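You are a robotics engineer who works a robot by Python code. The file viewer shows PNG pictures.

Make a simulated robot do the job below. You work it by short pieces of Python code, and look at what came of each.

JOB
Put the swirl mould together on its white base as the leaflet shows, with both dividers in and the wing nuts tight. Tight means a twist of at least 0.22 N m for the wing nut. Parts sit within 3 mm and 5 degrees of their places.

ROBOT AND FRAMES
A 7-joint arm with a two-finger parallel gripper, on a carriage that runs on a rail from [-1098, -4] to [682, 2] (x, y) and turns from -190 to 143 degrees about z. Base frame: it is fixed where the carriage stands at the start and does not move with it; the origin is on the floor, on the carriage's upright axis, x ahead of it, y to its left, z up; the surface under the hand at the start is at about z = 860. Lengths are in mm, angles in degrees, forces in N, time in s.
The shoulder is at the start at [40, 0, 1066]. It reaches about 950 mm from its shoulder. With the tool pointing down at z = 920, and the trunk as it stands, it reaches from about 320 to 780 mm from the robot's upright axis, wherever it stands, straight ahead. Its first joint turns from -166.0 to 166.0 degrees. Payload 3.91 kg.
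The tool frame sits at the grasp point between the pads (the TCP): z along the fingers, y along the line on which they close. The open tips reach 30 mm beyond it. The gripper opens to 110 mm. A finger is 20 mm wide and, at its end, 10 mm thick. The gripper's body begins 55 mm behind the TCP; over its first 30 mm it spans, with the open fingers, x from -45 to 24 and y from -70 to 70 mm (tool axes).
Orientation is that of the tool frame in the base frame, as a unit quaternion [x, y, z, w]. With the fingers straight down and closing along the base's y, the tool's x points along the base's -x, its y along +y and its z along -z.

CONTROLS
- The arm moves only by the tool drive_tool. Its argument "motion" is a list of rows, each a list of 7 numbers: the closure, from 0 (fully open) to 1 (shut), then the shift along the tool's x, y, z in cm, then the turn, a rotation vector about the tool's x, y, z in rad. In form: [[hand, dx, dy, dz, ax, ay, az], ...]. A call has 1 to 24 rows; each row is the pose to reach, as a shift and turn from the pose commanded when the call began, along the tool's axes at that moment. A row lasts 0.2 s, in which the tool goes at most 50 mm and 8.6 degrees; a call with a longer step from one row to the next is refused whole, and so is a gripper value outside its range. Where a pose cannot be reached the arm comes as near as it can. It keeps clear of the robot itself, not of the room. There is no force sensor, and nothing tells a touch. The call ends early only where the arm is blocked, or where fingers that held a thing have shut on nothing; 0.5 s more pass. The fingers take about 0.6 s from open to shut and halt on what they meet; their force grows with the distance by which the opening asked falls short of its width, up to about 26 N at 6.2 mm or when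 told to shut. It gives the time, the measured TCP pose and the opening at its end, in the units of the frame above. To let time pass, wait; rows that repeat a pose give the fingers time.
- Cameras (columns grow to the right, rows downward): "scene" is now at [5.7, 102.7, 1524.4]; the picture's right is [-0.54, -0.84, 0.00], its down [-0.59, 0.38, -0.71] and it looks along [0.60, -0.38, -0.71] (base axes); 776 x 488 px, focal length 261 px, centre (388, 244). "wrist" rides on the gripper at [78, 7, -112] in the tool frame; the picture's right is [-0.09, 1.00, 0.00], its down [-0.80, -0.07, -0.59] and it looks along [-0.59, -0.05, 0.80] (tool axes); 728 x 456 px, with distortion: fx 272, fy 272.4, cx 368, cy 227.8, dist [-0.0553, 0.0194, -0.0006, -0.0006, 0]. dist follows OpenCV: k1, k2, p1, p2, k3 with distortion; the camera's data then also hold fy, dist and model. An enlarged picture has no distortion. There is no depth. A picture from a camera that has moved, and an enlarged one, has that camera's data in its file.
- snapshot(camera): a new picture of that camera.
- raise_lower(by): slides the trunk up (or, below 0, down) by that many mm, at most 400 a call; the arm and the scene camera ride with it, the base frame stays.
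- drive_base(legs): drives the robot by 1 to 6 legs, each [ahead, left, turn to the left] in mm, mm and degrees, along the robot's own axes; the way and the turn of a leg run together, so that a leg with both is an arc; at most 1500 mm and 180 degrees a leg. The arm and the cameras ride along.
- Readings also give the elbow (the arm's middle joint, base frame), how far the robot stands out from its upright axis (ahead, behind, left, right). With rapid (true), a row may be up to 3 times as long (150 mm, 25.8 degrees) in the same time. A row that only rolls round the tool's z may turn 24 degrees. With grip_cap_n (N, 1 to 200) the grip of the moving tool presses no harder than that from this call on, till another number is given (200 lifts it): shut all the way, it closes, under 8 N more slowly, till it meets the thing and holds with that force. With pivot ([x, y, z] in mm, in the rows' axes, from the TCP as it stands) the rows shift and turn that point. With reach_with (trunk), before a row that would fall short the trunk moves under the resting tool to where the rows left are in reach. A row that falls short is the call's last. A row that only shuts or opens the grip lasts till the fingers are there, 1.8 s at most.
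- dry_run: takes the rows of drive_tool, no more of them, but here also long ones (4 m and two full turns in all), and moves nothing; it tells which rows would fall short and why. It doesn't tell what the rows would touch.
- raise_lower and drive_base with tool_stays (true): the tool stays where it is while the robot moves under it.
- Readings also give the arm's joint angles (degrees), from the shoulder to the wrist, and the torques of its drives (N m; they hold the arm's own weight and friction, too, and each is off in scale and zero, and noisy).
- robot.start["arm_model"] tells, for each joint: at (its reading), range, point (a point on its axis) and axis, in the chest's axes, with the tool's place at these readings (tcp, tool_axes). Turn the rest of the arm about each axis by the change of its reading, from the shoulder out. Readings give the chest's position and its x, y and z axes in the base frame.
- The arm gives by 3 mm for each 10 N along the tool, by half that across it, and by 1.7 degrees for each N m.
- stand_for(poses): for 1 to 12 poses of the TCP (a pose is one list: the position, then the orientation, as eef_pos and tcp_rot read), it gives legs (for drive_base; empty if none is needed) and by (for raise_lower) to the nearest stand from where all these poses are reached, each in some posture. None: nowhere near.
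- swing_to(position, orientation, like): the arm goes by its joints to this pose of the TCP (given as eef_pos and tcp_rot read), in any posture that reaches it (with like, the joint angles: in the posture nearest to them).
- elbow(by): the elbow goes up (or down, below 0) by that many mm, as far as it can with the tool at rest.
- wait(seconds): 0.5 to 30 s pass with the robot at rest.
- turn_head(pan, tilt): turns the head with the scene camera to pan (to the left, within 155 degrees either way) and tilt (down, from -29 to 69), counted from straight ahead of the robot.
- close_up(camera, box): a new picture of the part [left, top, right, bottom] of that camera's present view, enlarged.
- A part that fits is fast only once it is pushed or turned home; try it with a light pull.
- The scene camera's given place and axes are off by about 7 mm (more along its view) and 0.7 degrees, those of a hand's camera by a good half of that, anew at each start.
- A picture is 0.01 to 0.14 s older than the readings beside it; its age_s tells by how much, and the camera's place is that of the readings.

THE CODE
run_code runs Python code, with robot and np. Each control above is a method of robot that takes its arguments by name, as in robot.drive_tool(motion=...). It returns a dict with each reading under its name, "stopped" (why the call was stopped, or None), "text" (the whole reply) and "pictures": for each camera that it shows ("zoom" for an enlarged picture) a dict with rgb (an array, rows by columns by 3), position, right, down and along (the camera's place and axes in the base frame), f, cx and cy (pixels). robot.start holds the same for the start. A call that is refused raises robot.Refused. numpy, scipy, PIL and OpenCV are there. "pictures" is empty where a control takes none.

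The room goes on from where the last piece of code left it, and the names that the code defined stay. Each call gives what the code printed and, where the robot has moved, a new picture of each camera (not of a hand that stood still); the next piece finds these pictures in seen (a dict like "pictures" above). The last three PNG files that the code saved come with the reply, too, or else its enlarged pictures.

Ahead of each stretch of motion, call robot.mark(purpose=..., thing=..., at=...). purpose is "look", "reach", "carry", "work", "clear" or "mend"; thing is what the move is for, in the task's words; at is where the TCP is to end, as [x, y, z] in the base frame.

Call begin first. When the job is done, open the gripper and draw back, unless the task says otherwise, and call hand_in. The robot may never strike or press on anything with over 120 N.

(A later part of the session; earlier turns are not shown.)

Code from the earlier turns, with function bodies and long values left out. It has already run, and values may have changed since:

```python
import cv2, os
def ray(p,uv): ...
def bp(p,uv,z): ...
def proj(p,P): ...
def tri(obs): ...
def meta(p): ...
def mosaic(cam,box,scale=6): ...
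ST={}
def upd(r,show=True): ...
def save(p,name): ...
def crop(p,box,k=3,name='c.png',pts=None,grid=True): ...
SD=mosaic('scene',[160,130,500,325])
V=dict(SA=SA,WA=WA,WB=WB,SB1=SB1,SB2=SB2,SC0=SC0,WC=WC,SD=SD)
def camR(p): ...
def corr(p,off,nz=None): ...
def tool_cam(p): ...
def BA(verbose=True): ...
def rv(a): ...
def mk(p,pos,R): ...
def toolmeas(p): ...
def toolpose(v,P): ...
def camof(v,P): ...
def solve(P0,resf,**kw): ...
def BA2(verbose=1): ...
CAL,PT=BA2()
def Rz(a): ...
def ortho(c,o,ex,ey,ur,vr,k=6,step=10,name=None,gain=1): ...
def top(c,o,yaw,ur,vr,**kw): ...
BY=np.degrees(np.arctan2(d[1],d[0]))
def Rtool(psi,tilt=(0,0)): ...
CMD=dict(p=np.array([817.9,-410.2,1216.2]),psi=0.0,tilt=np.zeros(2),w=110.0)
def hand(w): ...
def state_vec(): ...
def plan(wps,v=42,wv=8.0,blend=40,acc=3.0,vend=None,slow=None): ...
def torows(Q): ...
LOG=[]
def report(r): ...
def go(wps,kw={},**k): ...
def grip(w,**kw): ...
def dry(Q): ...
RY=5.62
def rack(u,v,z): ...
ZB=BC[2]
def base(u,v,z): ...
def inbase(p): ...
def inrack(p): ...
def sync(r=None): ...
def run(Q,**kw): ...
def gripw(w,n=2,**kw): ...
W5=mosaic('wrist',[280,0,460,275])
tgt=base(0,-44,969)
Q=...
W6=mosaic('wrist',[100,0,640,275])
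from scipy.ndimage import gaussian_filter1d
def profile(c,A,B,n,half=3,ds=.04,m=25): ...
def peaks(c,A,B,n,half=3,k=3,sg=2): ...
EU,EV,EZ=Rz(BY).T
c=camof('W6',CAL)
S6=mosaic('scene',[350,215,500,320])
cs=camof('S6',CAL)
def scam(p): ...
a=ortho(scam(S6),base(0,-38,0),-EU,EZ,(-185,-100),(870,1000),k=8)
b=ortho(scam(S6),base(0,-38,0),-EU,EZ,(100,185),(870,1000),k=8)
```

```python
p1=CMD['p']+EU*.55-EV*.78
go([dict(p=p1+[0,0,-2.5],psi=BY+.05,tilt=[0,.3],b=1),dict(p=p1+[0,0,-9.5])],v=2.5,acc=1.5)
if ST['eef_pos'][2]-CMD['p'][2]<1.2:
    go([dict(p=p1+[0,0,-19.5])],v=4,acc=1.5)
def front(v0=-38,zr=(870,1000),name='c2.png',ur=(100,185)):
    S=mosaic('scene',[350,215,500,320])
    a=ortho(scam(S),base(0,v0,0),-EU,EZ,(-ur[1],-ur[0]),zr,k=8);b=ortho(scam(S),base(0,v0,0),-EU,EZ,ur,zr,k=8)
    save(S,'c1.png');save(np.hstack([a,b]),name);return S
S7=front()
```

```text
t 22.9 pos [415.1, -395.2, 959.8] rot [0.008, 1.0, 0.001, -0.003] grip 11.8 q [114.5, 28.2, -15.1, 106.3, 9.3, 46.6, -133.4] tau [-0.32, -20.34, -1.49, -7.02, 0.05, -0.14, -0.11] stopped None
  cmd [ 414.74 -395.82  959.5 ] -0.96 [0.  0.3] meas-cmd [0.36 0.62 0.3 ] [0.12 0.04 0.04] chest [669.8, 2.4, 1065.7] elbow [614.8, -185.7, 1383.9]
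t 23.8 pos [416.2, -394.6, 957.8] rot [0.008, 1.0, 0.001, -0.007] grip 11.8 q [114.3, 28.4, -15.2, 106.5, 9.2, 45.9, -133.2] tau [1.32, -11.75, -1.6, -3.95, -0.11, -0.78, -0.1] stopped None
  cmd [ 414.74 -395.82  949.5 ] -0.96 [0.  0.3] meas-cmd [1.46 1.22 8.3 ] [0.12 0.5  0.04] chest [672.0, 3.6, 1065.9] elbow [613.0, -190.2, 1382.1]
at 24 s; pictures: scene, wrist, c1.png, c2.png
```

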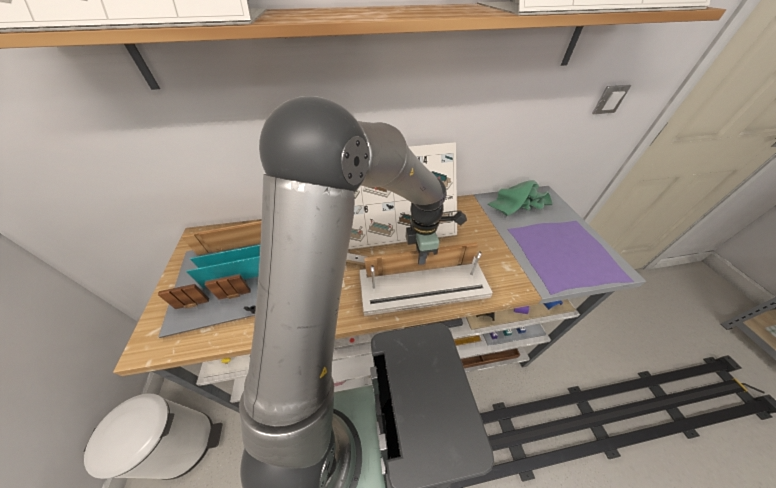

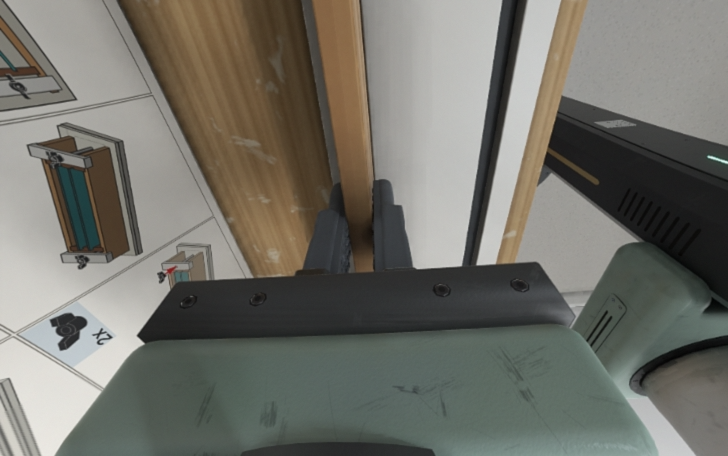

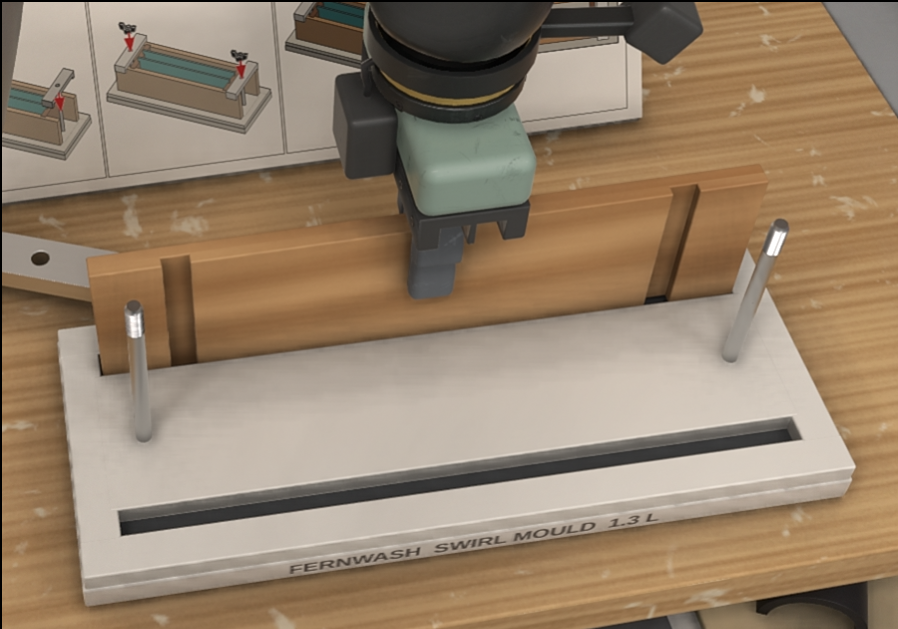

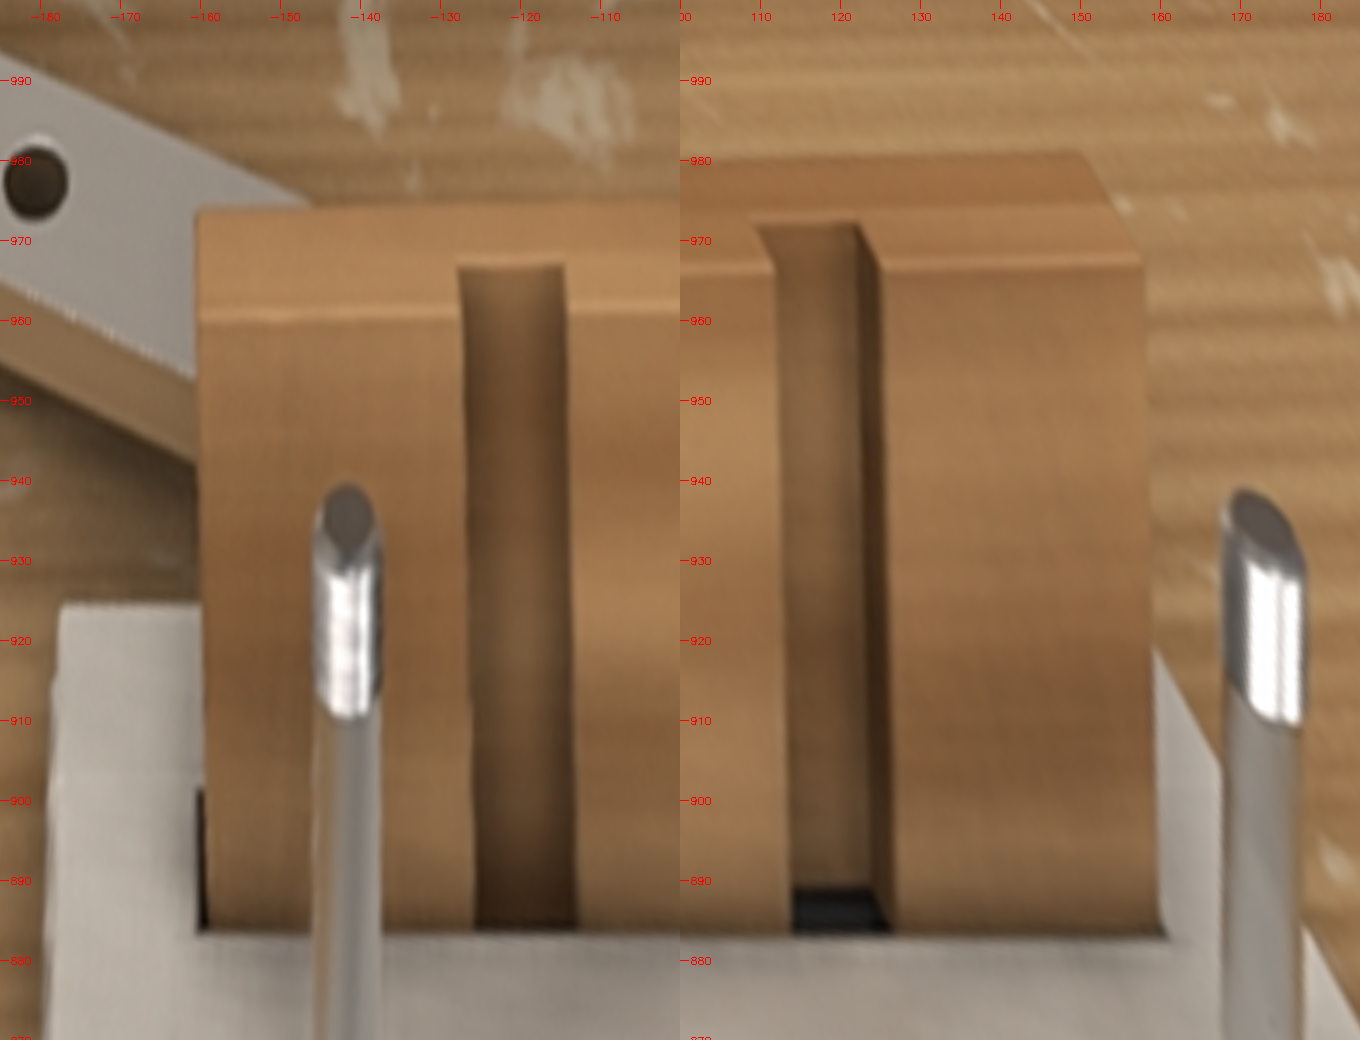

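```python
AM=robot.start['arm_model']
def fk(q):
    R=np.eye(3);t=np.zeros(3);ax=[];pt=[]
    for i in range(7):
        a=R@np.array(AM['axis'][i]);p=R@np.array(AM['point'][i])+t;a/=np.linalg.norm(a);ax.append(a);pt.append(p)
        Ri=rv(a*(q[i]-AM['at'][i]));R=Ri@R;t=Ri@(t-p)+p
    return np.array(ax),np.array(pt),R@np.array(AM['tcp'])+t,R@np.array(AM['tool_axes']).T
TS=np.array([.3,.25,.3,.25,.04,.08,.05])
def wrench(st,tau0):
    ax,pt,tcp,_=fk(st['joint angles']);J=np.c_[np.cross(ax,(tcp-pt)/1000),ax]
    dt=-(np.array(st['joint torques'])-tau0)
    A=np.vstack([J/TS[:,None],np.diag([1/15,1/15,1/30,1/1,1/1,1/1])]);w=np.linalg.lstsq(A,np.r_[dt/TS,np.zeros(6)],rcond=None)[0]
    return w
print(wrench(ST,np.array(LOG[-3][1]['joint torques'])),wrench(LOG[-2][1],np.array(LOG[-3][1]['joint torques'])))
W7=mosaic('wrist',[270,0,600,275]);V['W7']=W7
c=camof('W7',CAL)
top(c,base(0,0,ZB),BY,(-100,135),(-80,75),k=7,name='c2.png')
for v0 in (-68.6,-37.4,37.4,68.6):
    for u in (-80,-35,5,100): print(v0,u,peaks(c,base(u-5,v0,ZB),base(u+5,v0,ZB),EV))
```

```text
[ 5.73  1.27 18.18  0.27  0.35  0.01] [-0.26 -2.06  0.43  0.64 -0.22 -0.  ]
-68.6 -80 [(0.67, 419), (0.91, 70), (1.42, 51)]
-68.6 -35 [(0.69, 392), (0.96, 83), (1.42, 66)]
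-68.6 5 [(0.78, 437), (1.07, 122), (1.52, 64)]
-68.6 100 [(1.68, 53), (0.92, 40), (-1.6, 35)]
-37.4 -80 [(0.22, 839), (0.82, 419), (1.88, 153)]
-37.4 -35 [(0.26, 856), (0.82, 433), (1.92, 158)]
-37.4 5 [(0.4, 968), (0.93, 496), (1.43, 170)]
-37.4 100 [(2.15, 58), (-2.3, 3), (-0.03, 3)]
37.4 -80 [(1.44, 967), (1.72, 26), (1.17, 20)]
37.4 -35 [(1.45, 941), (1.16, 43), (1.74, 33)]
37.4 5 [(1.48, 862), (1.16, 41), (1.81, 36)]
37.4 100 [(1.52, 812), (1.19, 102), (1.91, 36)]
68.6 -80 [(1.72, 674), (1.47, 63), (2.88, 10)]
68.6 -35 [(1.71, 614), (1.44, 62), (1.07, 26)]
68.6 5 [(1.72, 550), (1.42, 58), (1.05, 13)]
68.6 100 [(1.73, 540), (1.37, 73), (2.05, 33)]
at 24 s; pictures: c2.png
```

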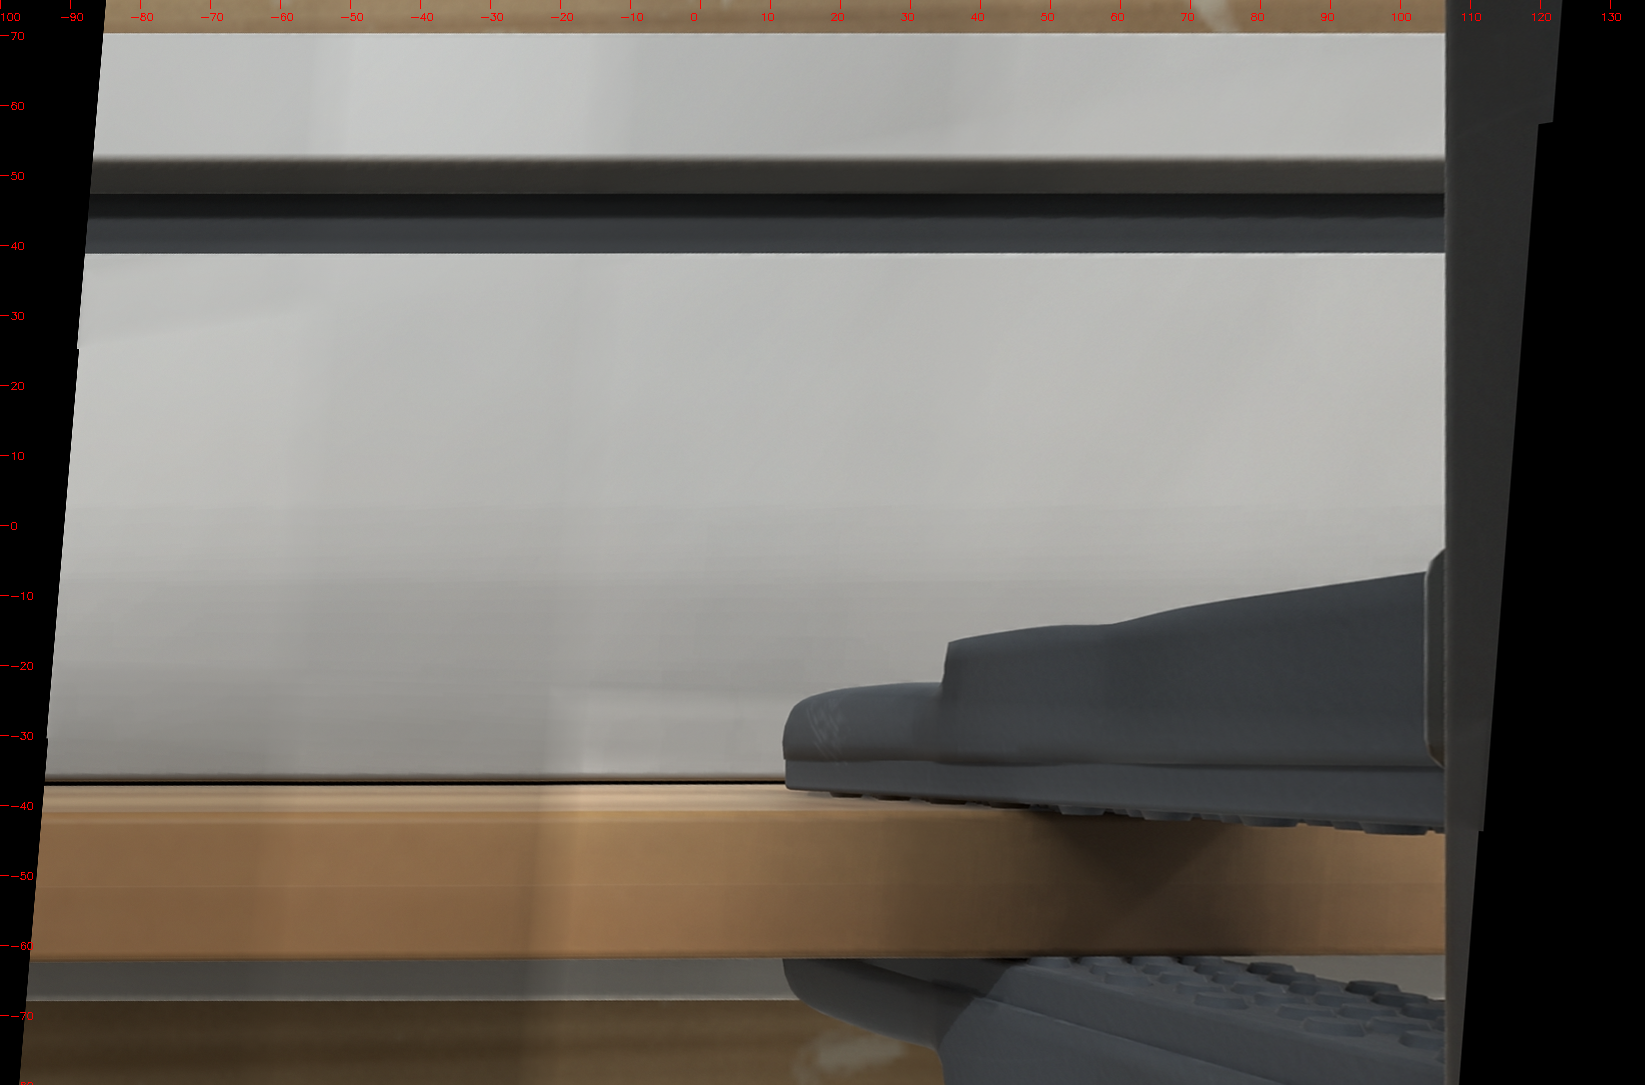

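```python
TAU0=np.array(LOG[-3][1]['joint torques'])
robot.mark(purpose='mend',thing='first long side',at=base(1,-44.8,952).tolist())
go([dict(p=base(1.05,-44.78,958.3),tilt=[0,-.3])],v=3,acc=1.5)
print(wrench(ST,TAU0))
S8=front()
```

```text
t 25.0 pos [415.0, -394.7, 958.8] rot [0.009, 1.0, 0.0, 0.005] grip 11.8 q [115.2, 28.4, -14.7, 106.2, 10.0, 46.9, -134.1] tau [-0.46, -20.37, -0.99, -7.57, 0.08, 0.06, -0.08] stopped None
  cmd [ 415.24 -395.82  958.3 ] -0.96 [ 0.  -0.3] meas-cmd [-0.24  1.12  0.5 ] [-0.   -0.27 -0.07] chest [670.0, 2.2, 1066.2] elbow [611.7, -184.3, 1380.4]
[ 0.37 -0.02 -0.43  0.1   0.06  0.03]
at 25 s; pictures: scene, wrist, c1.png, c2.png
```

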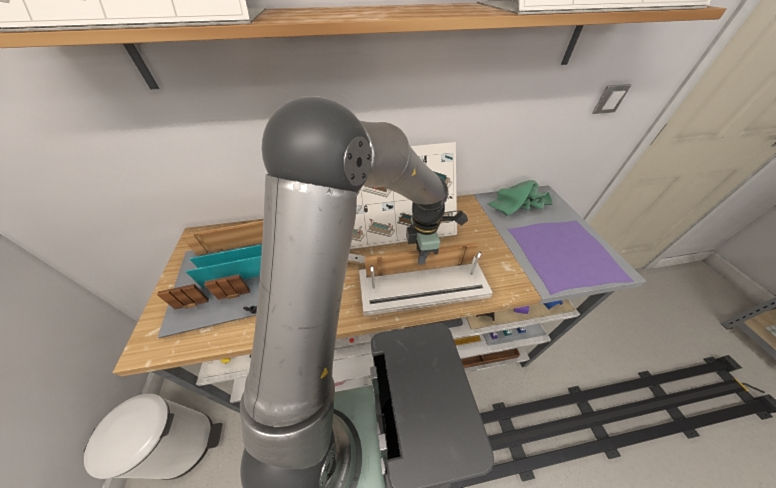

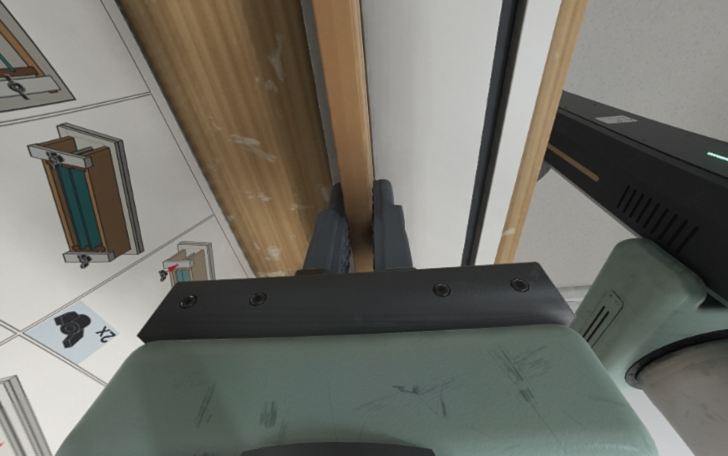

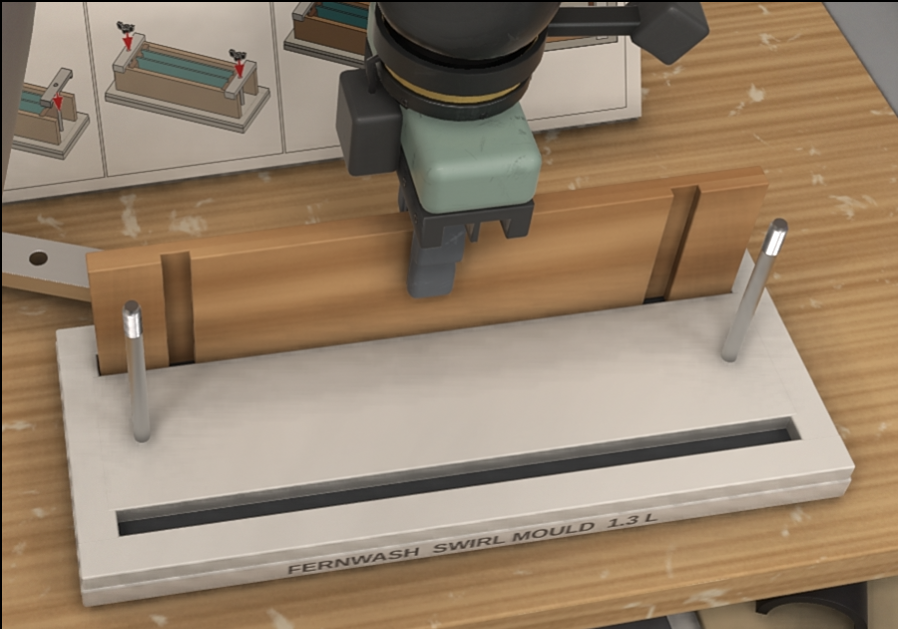

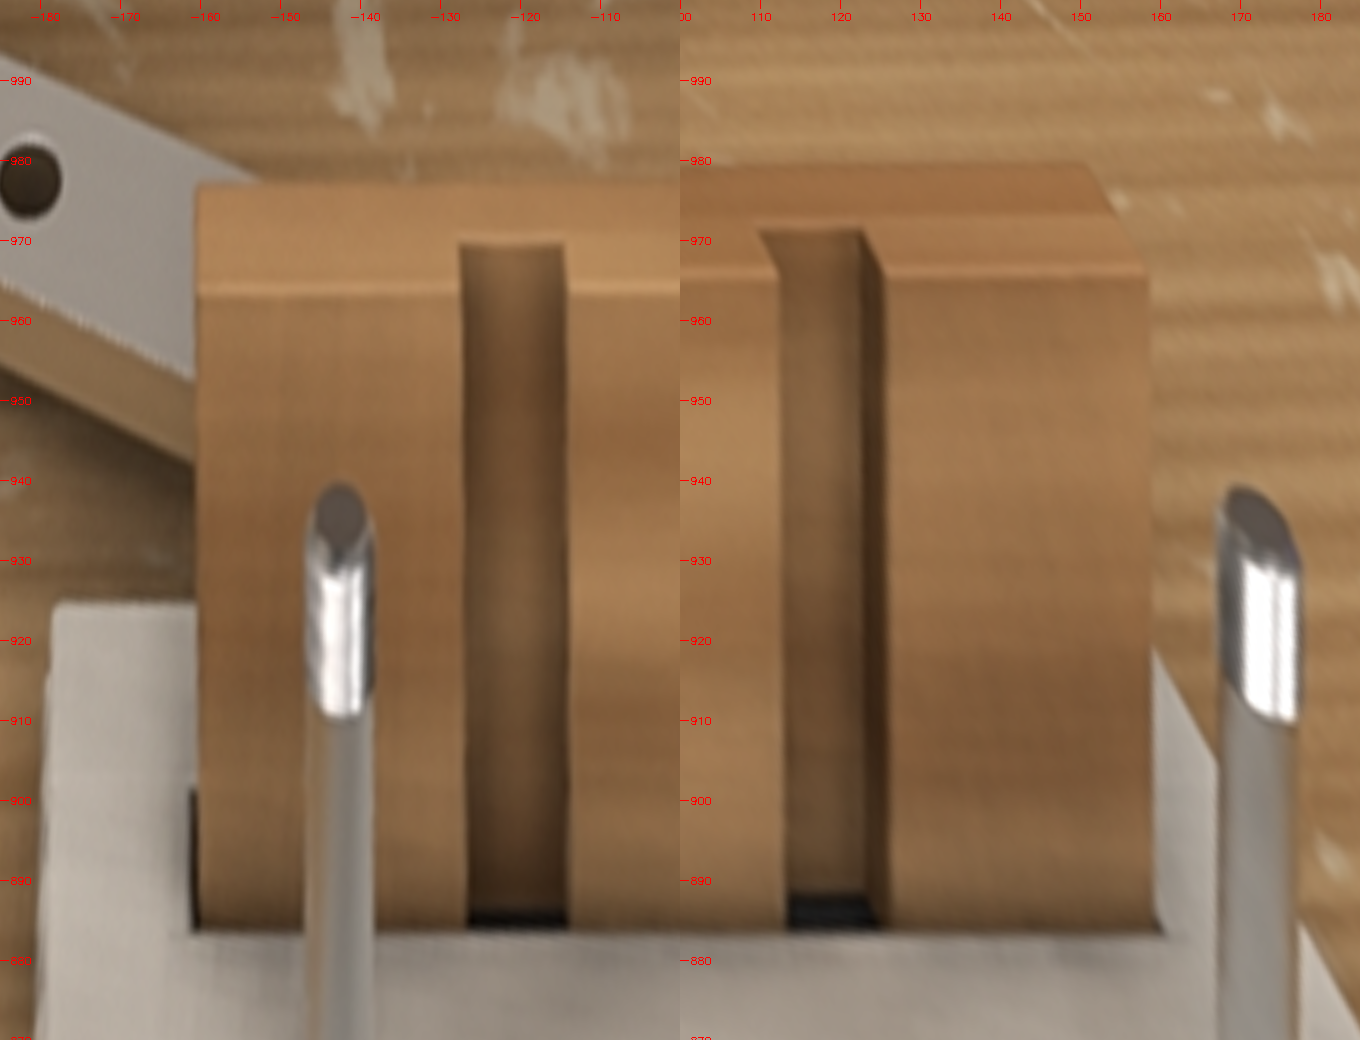

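```python
robot.mark(purpose='carry',thing='first long side',at=base(1,-44.8,952).tolist())
go([dict(p=base(1.05,-44.78,953.5),tilt=[0,-.5])],v=2,acc=1.5)
print(wrench(ST,TAU0))
S9=front()
```

```text
t 26.0 pos [415.3, -396.5, 954.1] rot [0.009, 1.0, 0.0, 0.006] grip 11.8 q [115.3, 28.8, -14.5, 106.2, 10.2, 46.5, -134.3] tau [-0.39, -19.6, -0.97, -6.94, 0.07, -0.02, -0.15] stopped None
  cmd [ 415.24 -395.82  953.5 ] -0.96 [ 0.  -0.5] meas-cmd [ 0.06 -0.68  0.6 ] [-0.01 -0.19 -0.07] chest [670.1, 2.2, 1066.3] elbow [611.2, -189.8, 1381.5]
[ 0.19 -0.76  1.49  0.34  0.01 -0.04]
at 26 s; pictures: scene, wrist, c1.png, c2.png
```

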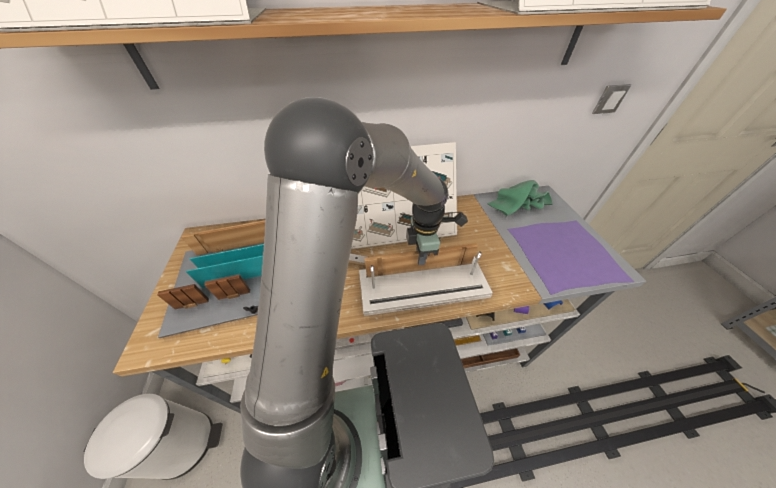

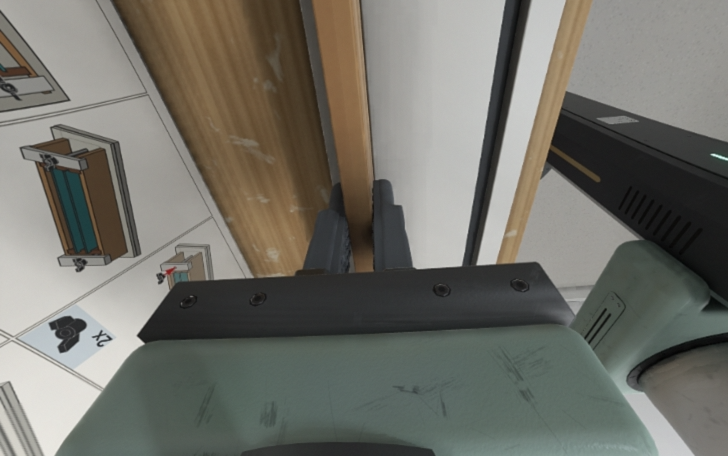

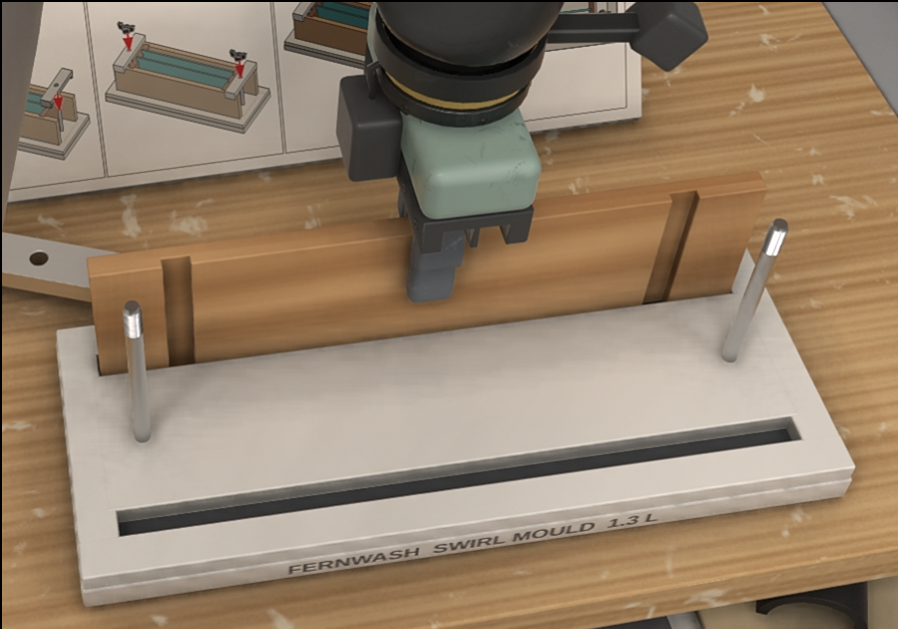

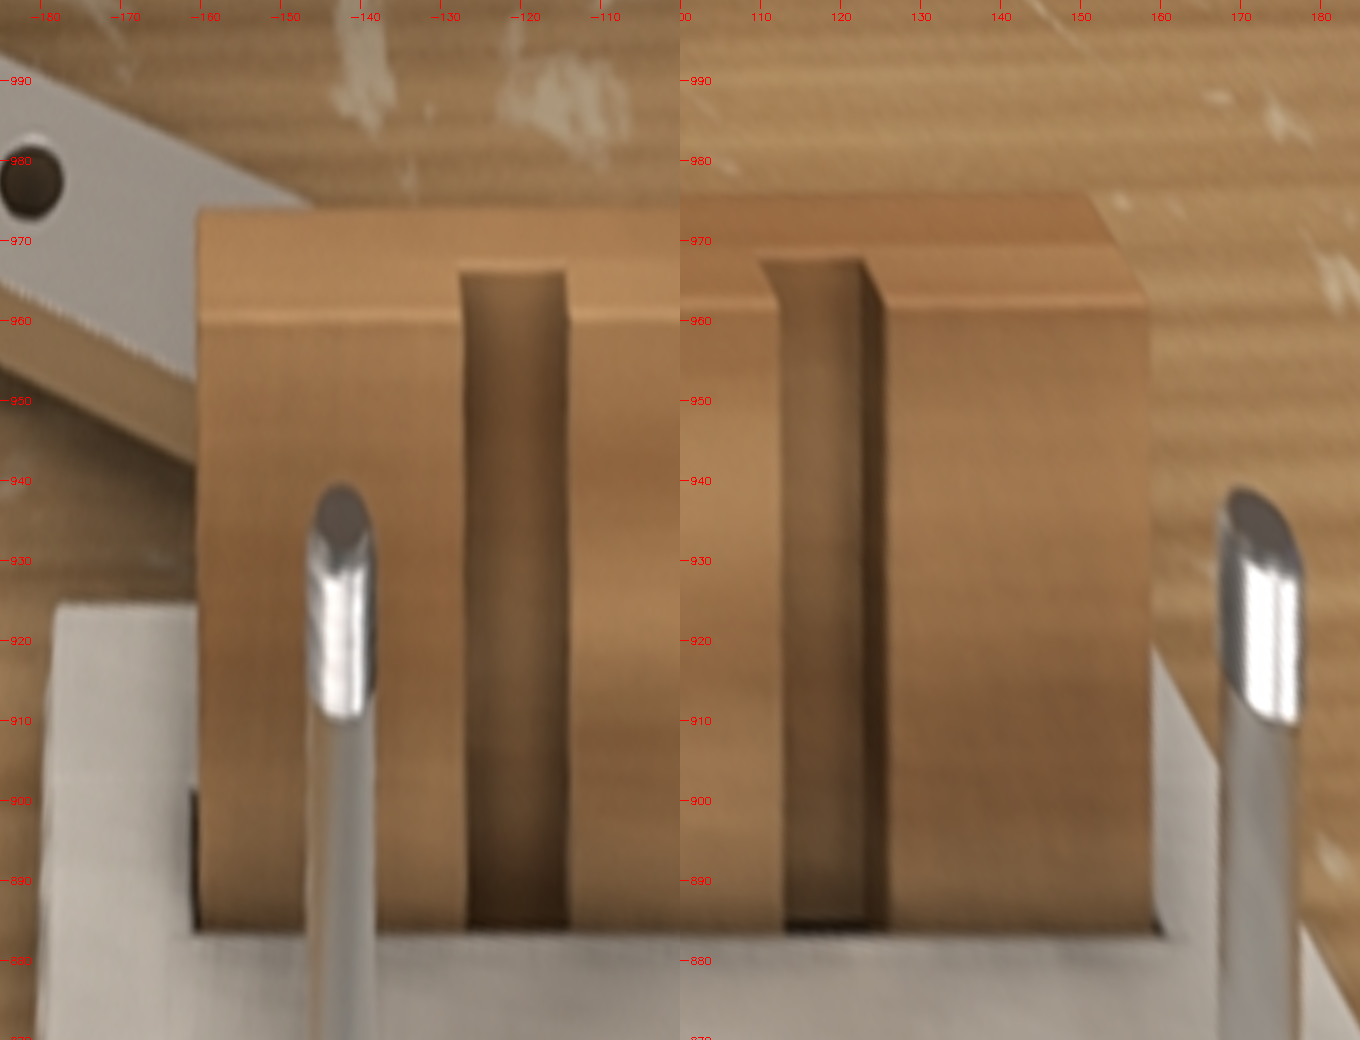

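```python
robot.mark(purpose='work',thing='first long side',at=base(1,-44.8,952).tolist())
go([dict(p=base(1.05,-44.78,947.5),tilt=[0,-.7])],v=2,acc=1.5)
print(wrench(ST,TAU0))
S10=front()
W10=mosaic('wrist',[270,0,600,275]);V['W10']=W10
c=camof('W10',CAL);print(inbase(c['position']))
for v0 in (-68.6,37.4,45.5,68.6):
    for u in (-60,): print(v0,u,peaks(c,base(u-5,v0,ZB),base(u+5,v0,ZB),EV))
a=ortho(scam(SD),base(0,37.4,0),-EU,EZ,(-185,-120),(855,895),k=12,step=5,gain=1.5)
b=ortho(scam(SD),base(0,68.6,0),-EU,EZ,(-185,-120),(855,895),k=12,step=5,gain=1.5)
save(np.hstack([a,b]),'c1.png')
```

```text
t 27.0 pos [414.6, -395.4, 953.3] rot [0.009, 1.0, -0.001, 0.007] grip 11.8 q [115.7, 29.0, -14.3, 106.1, 10.6, 46.5, -134.6] tau [-1.19, -14.96, -1.0, -4.55, -0.16, -0.36, -0.03] stopped None
  cmd [ 415.24 -395.82  947.5 ] -0.96 [ 0.  -0.7] meas-cmd [-0.64  0.42  5.8 ] [-0.12 -0.1  -0.07] chest [670.4, 2.7, 1066.5] elbow [610.3, -187.6, 1382.5]
[-0.45  0.07 11.2   0.1  -0.65  0.09]
[ -80.96  -33.83 1062.12]
-68.6 -60 [(-1.06, 386), (-0.79, 63), (-0.32, 51)]
37.4 -60 [(-0.4, 1067), (-0.68, 48), (-0.12, 36)]
45.5 -60 [(-0.09, 257), (0.18, 34), (-1.35, 14)]
68.6 -60 [(-0.19, 765), (-0.45, 78), (-0.85, 27)]
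at 27 s; pictures: scene, wrist, c2.png, c1.png
```

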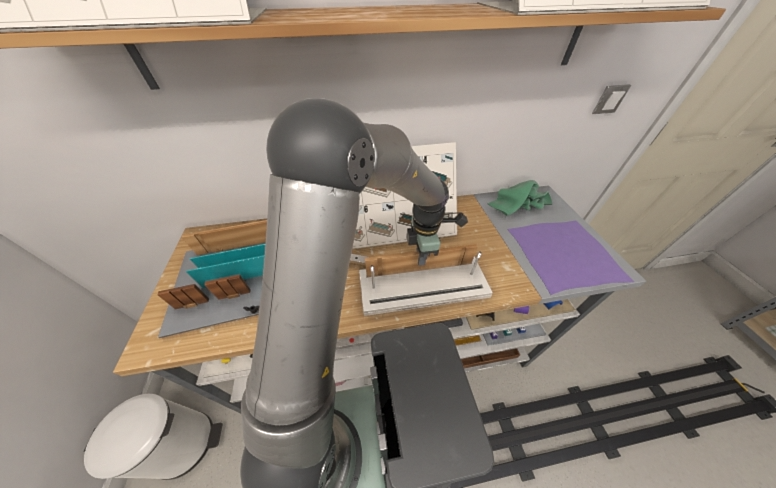

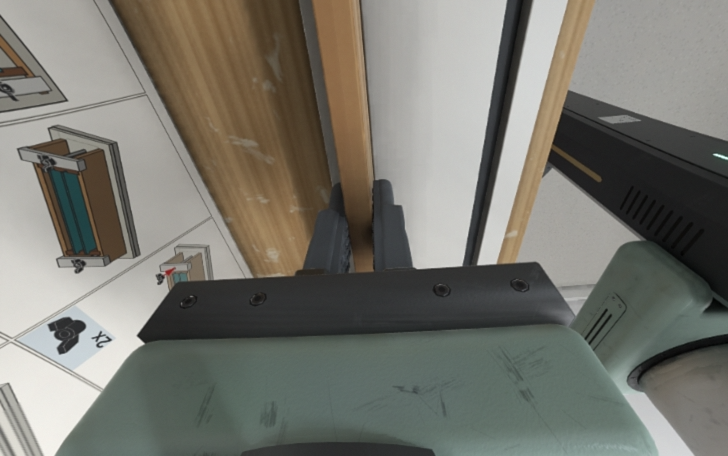

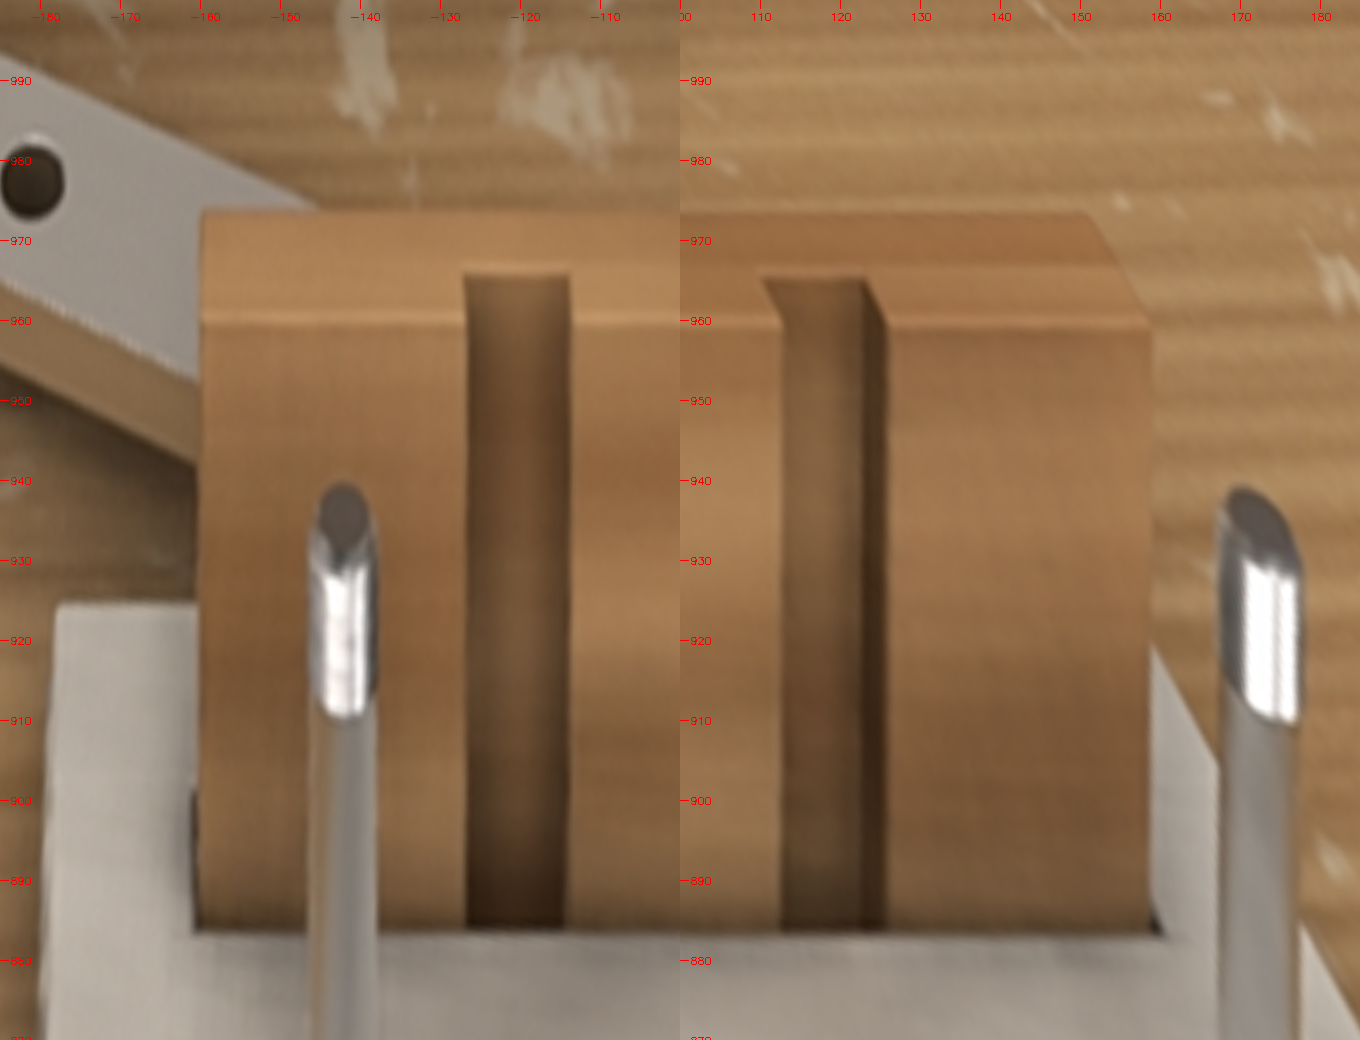

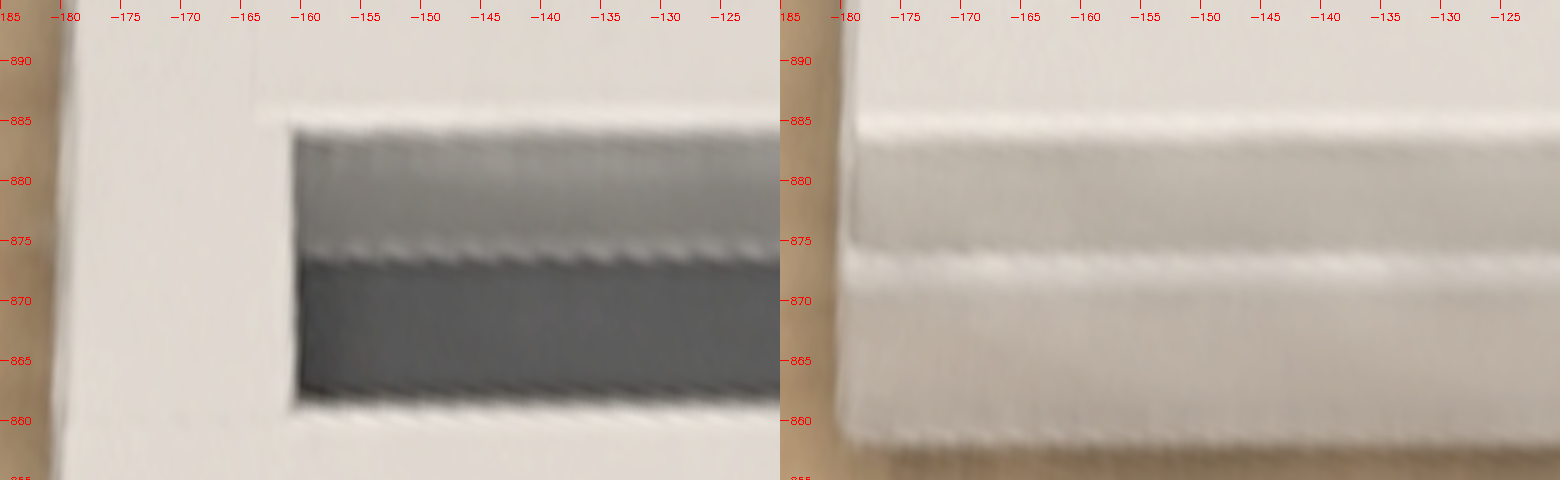

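```python
def release(z,w,**k):
    q=state_vec();q[2]=z;q1=q.copy();q1[6]=w
    return run([q,q,q1],**k)
robot.mark(purpose='clear',thing='first long side',at=base(1,-44.8,1040).tolist())
release(953,36)
g=rack(159.7,-43.6,944)
robot.mark(purpose='reach',thing='second long side',at=g.tolist())
Q=plan([dict(p=base(1,-44.8,1050),tilt=[0,0],b=35),dict(p=[700,-440,1055],psi=2,b=100),dict(p=g+[0,0,105],psi=RY,b=40),dict(p=g)],v=46)
print(len(Q));run(Q)
W11=mosaic('wrist',[200,0,680,275]);V['W11']=W11
top(camof('W11',CAL),rack(0,0,950.3),RY,(70,210),(-70,115),k=6,name='c3.png')
print(inrack(toolpose('W11',CAL)[0]))
S11=front()
```

```text
t 27.9 pos [416.0, -395.6, 953.7] rot [0.009, 1.0, 0.0, 0.007] grip 35.5 q [115.5, 28.9, -14.4, 106.2, 10.4, 46.7, -134.5] tau [-1.15, -19.73, -1.3, -6.3, -0.07, -0.06, -0.06] stopped None
  cmd [ 415.24 -395.82  953.  ] -0.96 [ 0.  -0.7] meas-cmd [0.76 0.22 0.7 ] [-0.01 -0.1  -0.07] chest [670.2, 2.3, 1066.3] elbow [610.3, -187.6, 1382.5]
20
t 32.3 pos [946.5, -607.7, 944.8] rot [-0.048, 0.999, -0.002, 0.0] grip 35.5 q [68.8, 49.9, -0.2, 67.4, 0.0, 62.4, -74.4] tau [-0.68, -26.78, -0.35, -7.53, 0.0, -0.04, -0.16] stopped None
  cmd [ 946.04 -607.19  944.  ] 5.62 [0. 0.] meas-cmd [ 0.46 -0.51  0.8 ] [-0.23 -0.01 -0.12] chest [670.1, 2.2, 1066.5] elbow [824.0, -291.8, 1282.0]
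[159.28 -43.6  944.96]
at 32 s; pictures: scene, wrist, c3.png, c1.png, c2.png
```

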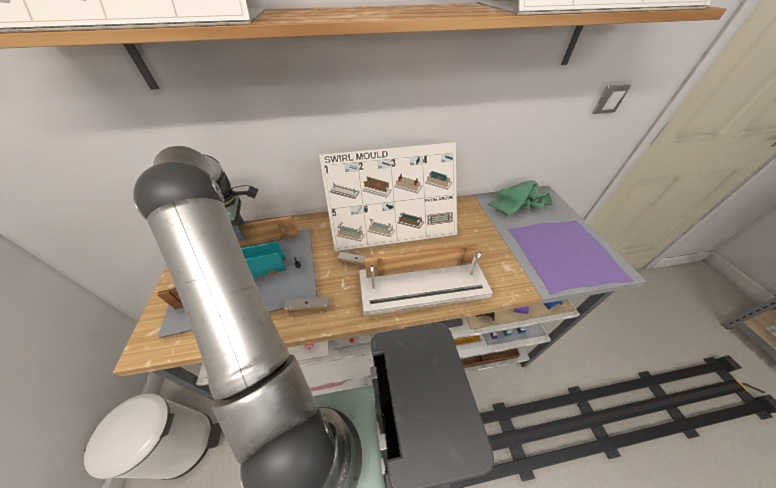

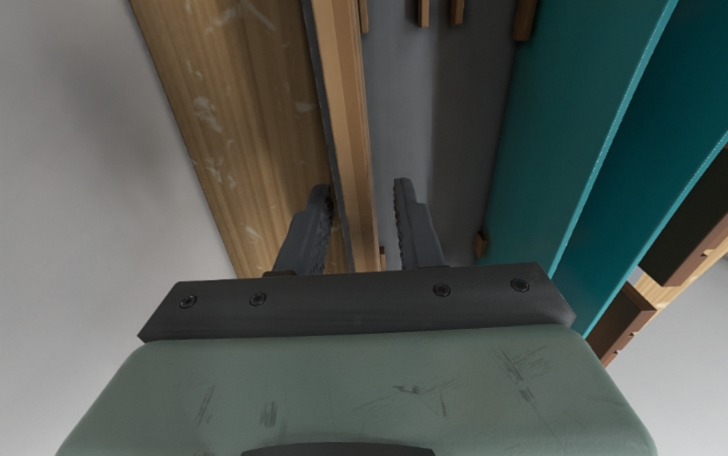

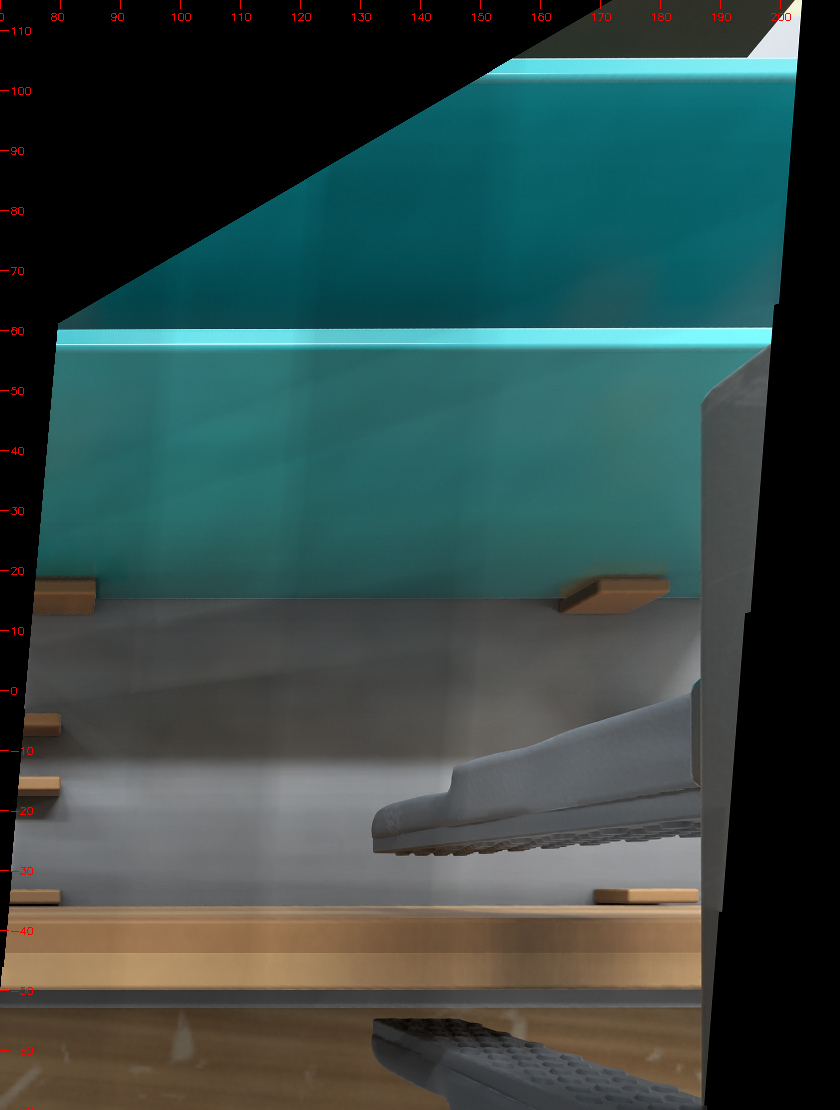

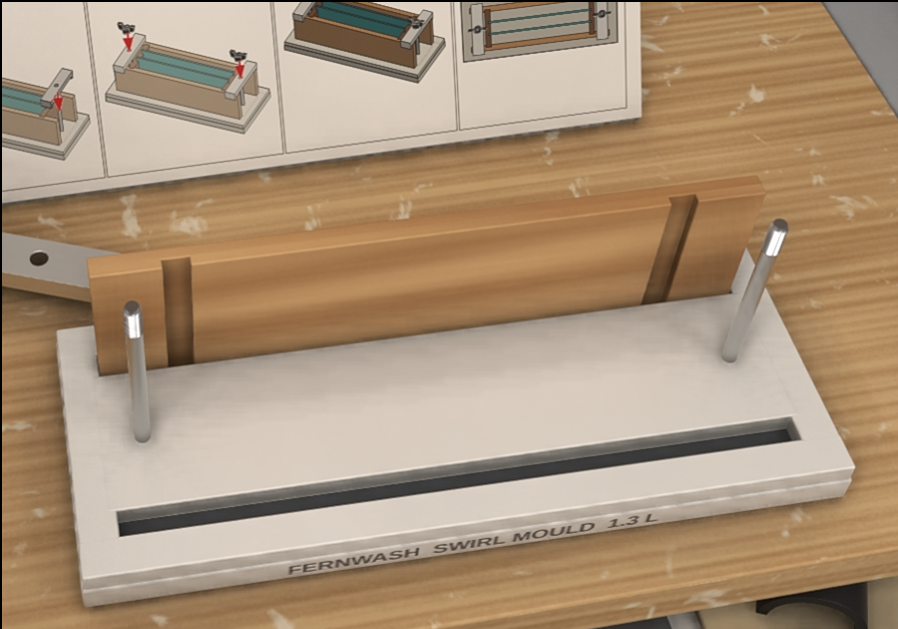

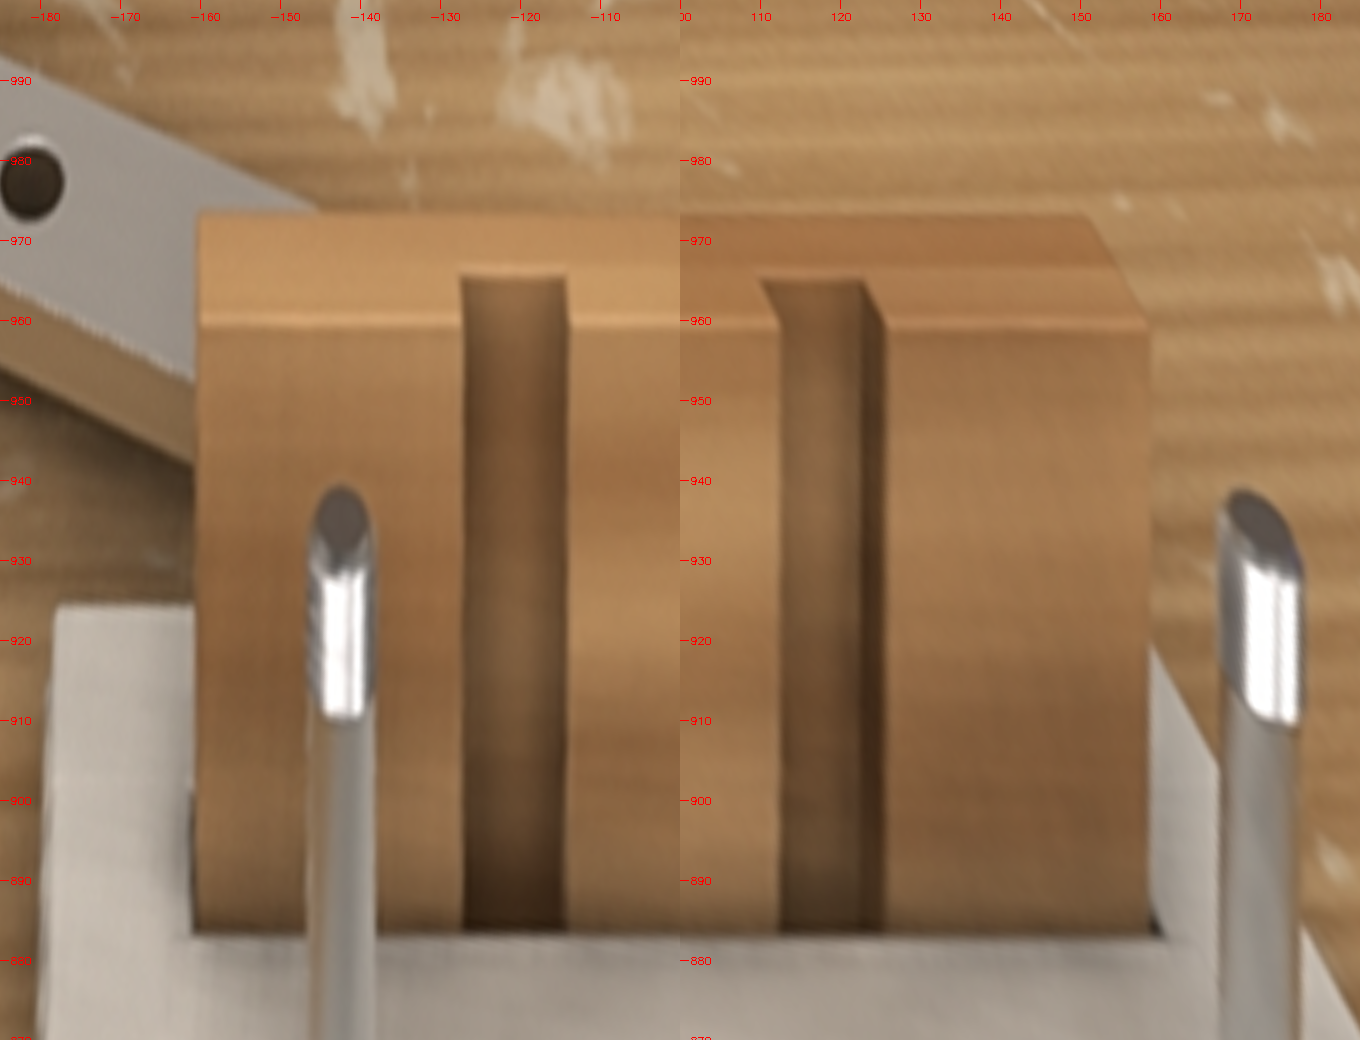

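```python
def pick(w=0,lift=18,**kw):
    q=state_vec();q[6]=w;rows=[q.copy() for _ in range(3)]
    for dz in np.array([1.5,5,10,15,18])*lift/18: 
        q2=q.copy();q2[2]+=dz;rows.append(q2)
    return run(rows,**kw)
robot.mark(purpose='carry',thing='second long side',at=base(0.5,44,953).tolist())
pick()
assert 10<ST['grip_width']<13
tgt=base(0.6,43.6,969)
Q=plan([dict(p=CMD['p']+[0,0,100],b=25),dict(p=[880,-530,1085],psi=-15,b=50),dict(p=[660,-400,1090],psi=-100,b=100),dict(p=base(0.6,43.6,1085),psi=BY-180,b=25),dict(p=tgt)],v=60,wv=13,acc=3.5)
print(Q[:,:4]);dry(Q)
```

```text
t 34.6 pos [946.1, -606.7, 962.8] rot [-0.048, 0.999, -0.002, 0.0] grip 11.8 q [68.7, 48.8, -0.2, 66.8, 0.1, 64.2, -74.3] tau [-0.84, -27.26, 0.13, -8.41, 0.03, 0.15, -0.18] stopped None
  cmd [ 946.04 -607.19  962.  ] 5.62 [0. 0.] meas-cmd [0.06 0.49 0.8 ] [-0.23 -0.01 -0.12] chest [670.2, 2.2, 1066.5] elbow [825.2, -287.2, 1289.1]
[[ 946.04 -607.19  971.23    5.62]
 [ 946.04 -607.19  996.06    5.62]
 [ 946.04 -607.19 1036.55    5.62]
 [ 922.96 -580.21 1070.04   -1.59]
 [ 886.07 -540.66 1080.88  -13.56]
 [ 851.75 -513.87 1085.32  -25.99]
 [ 819.4  -494.19 1086.38  -38.41]
 [ 787.25 -475.19 1087.11  -50.84]
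 [ 755.09 -456.19 1087.84  -63.26]
 [ 722.69 -437.41 1088.5   -75.69]
 [ 689.4  -419.45 1088.91  -88.11]
 [ 655.13 -402.39 1089.03 -100.53]
 [ 619.86 -386.27 1088.87 -112.96]
 [ 583.54 -371.11 1088.4  -125.38]
 [ 546.29 -356.81 1087.67 -137.81]
 [ 508.92 -342.61 1086.9  -150.23]
 [ 471.55 -328.42 1086.13 -162.66]
 [ 434.19 -314.22 1084.96 -175.08]
 [ 416.35 -307.45 1043.97 -181.01]
 [ 416.35 -307.45 1003.35 -181.01]
 [ 416.35 -307.45  978.38 -181.01]
 [ 416.35 -307.45  969.   -181.01]]
22 rows; would fall short: row 18, 19, 20, 21, 22 (row 18: joint 1, 7 at its end (1 is at the shoulder); short by 16.0 mm and 135.0 degrees; another posture of the arm reaches the last pose; with reach_with the robot looks for a place from which the rows are in reach)
at 35 s; pictures: scene, wrist
```

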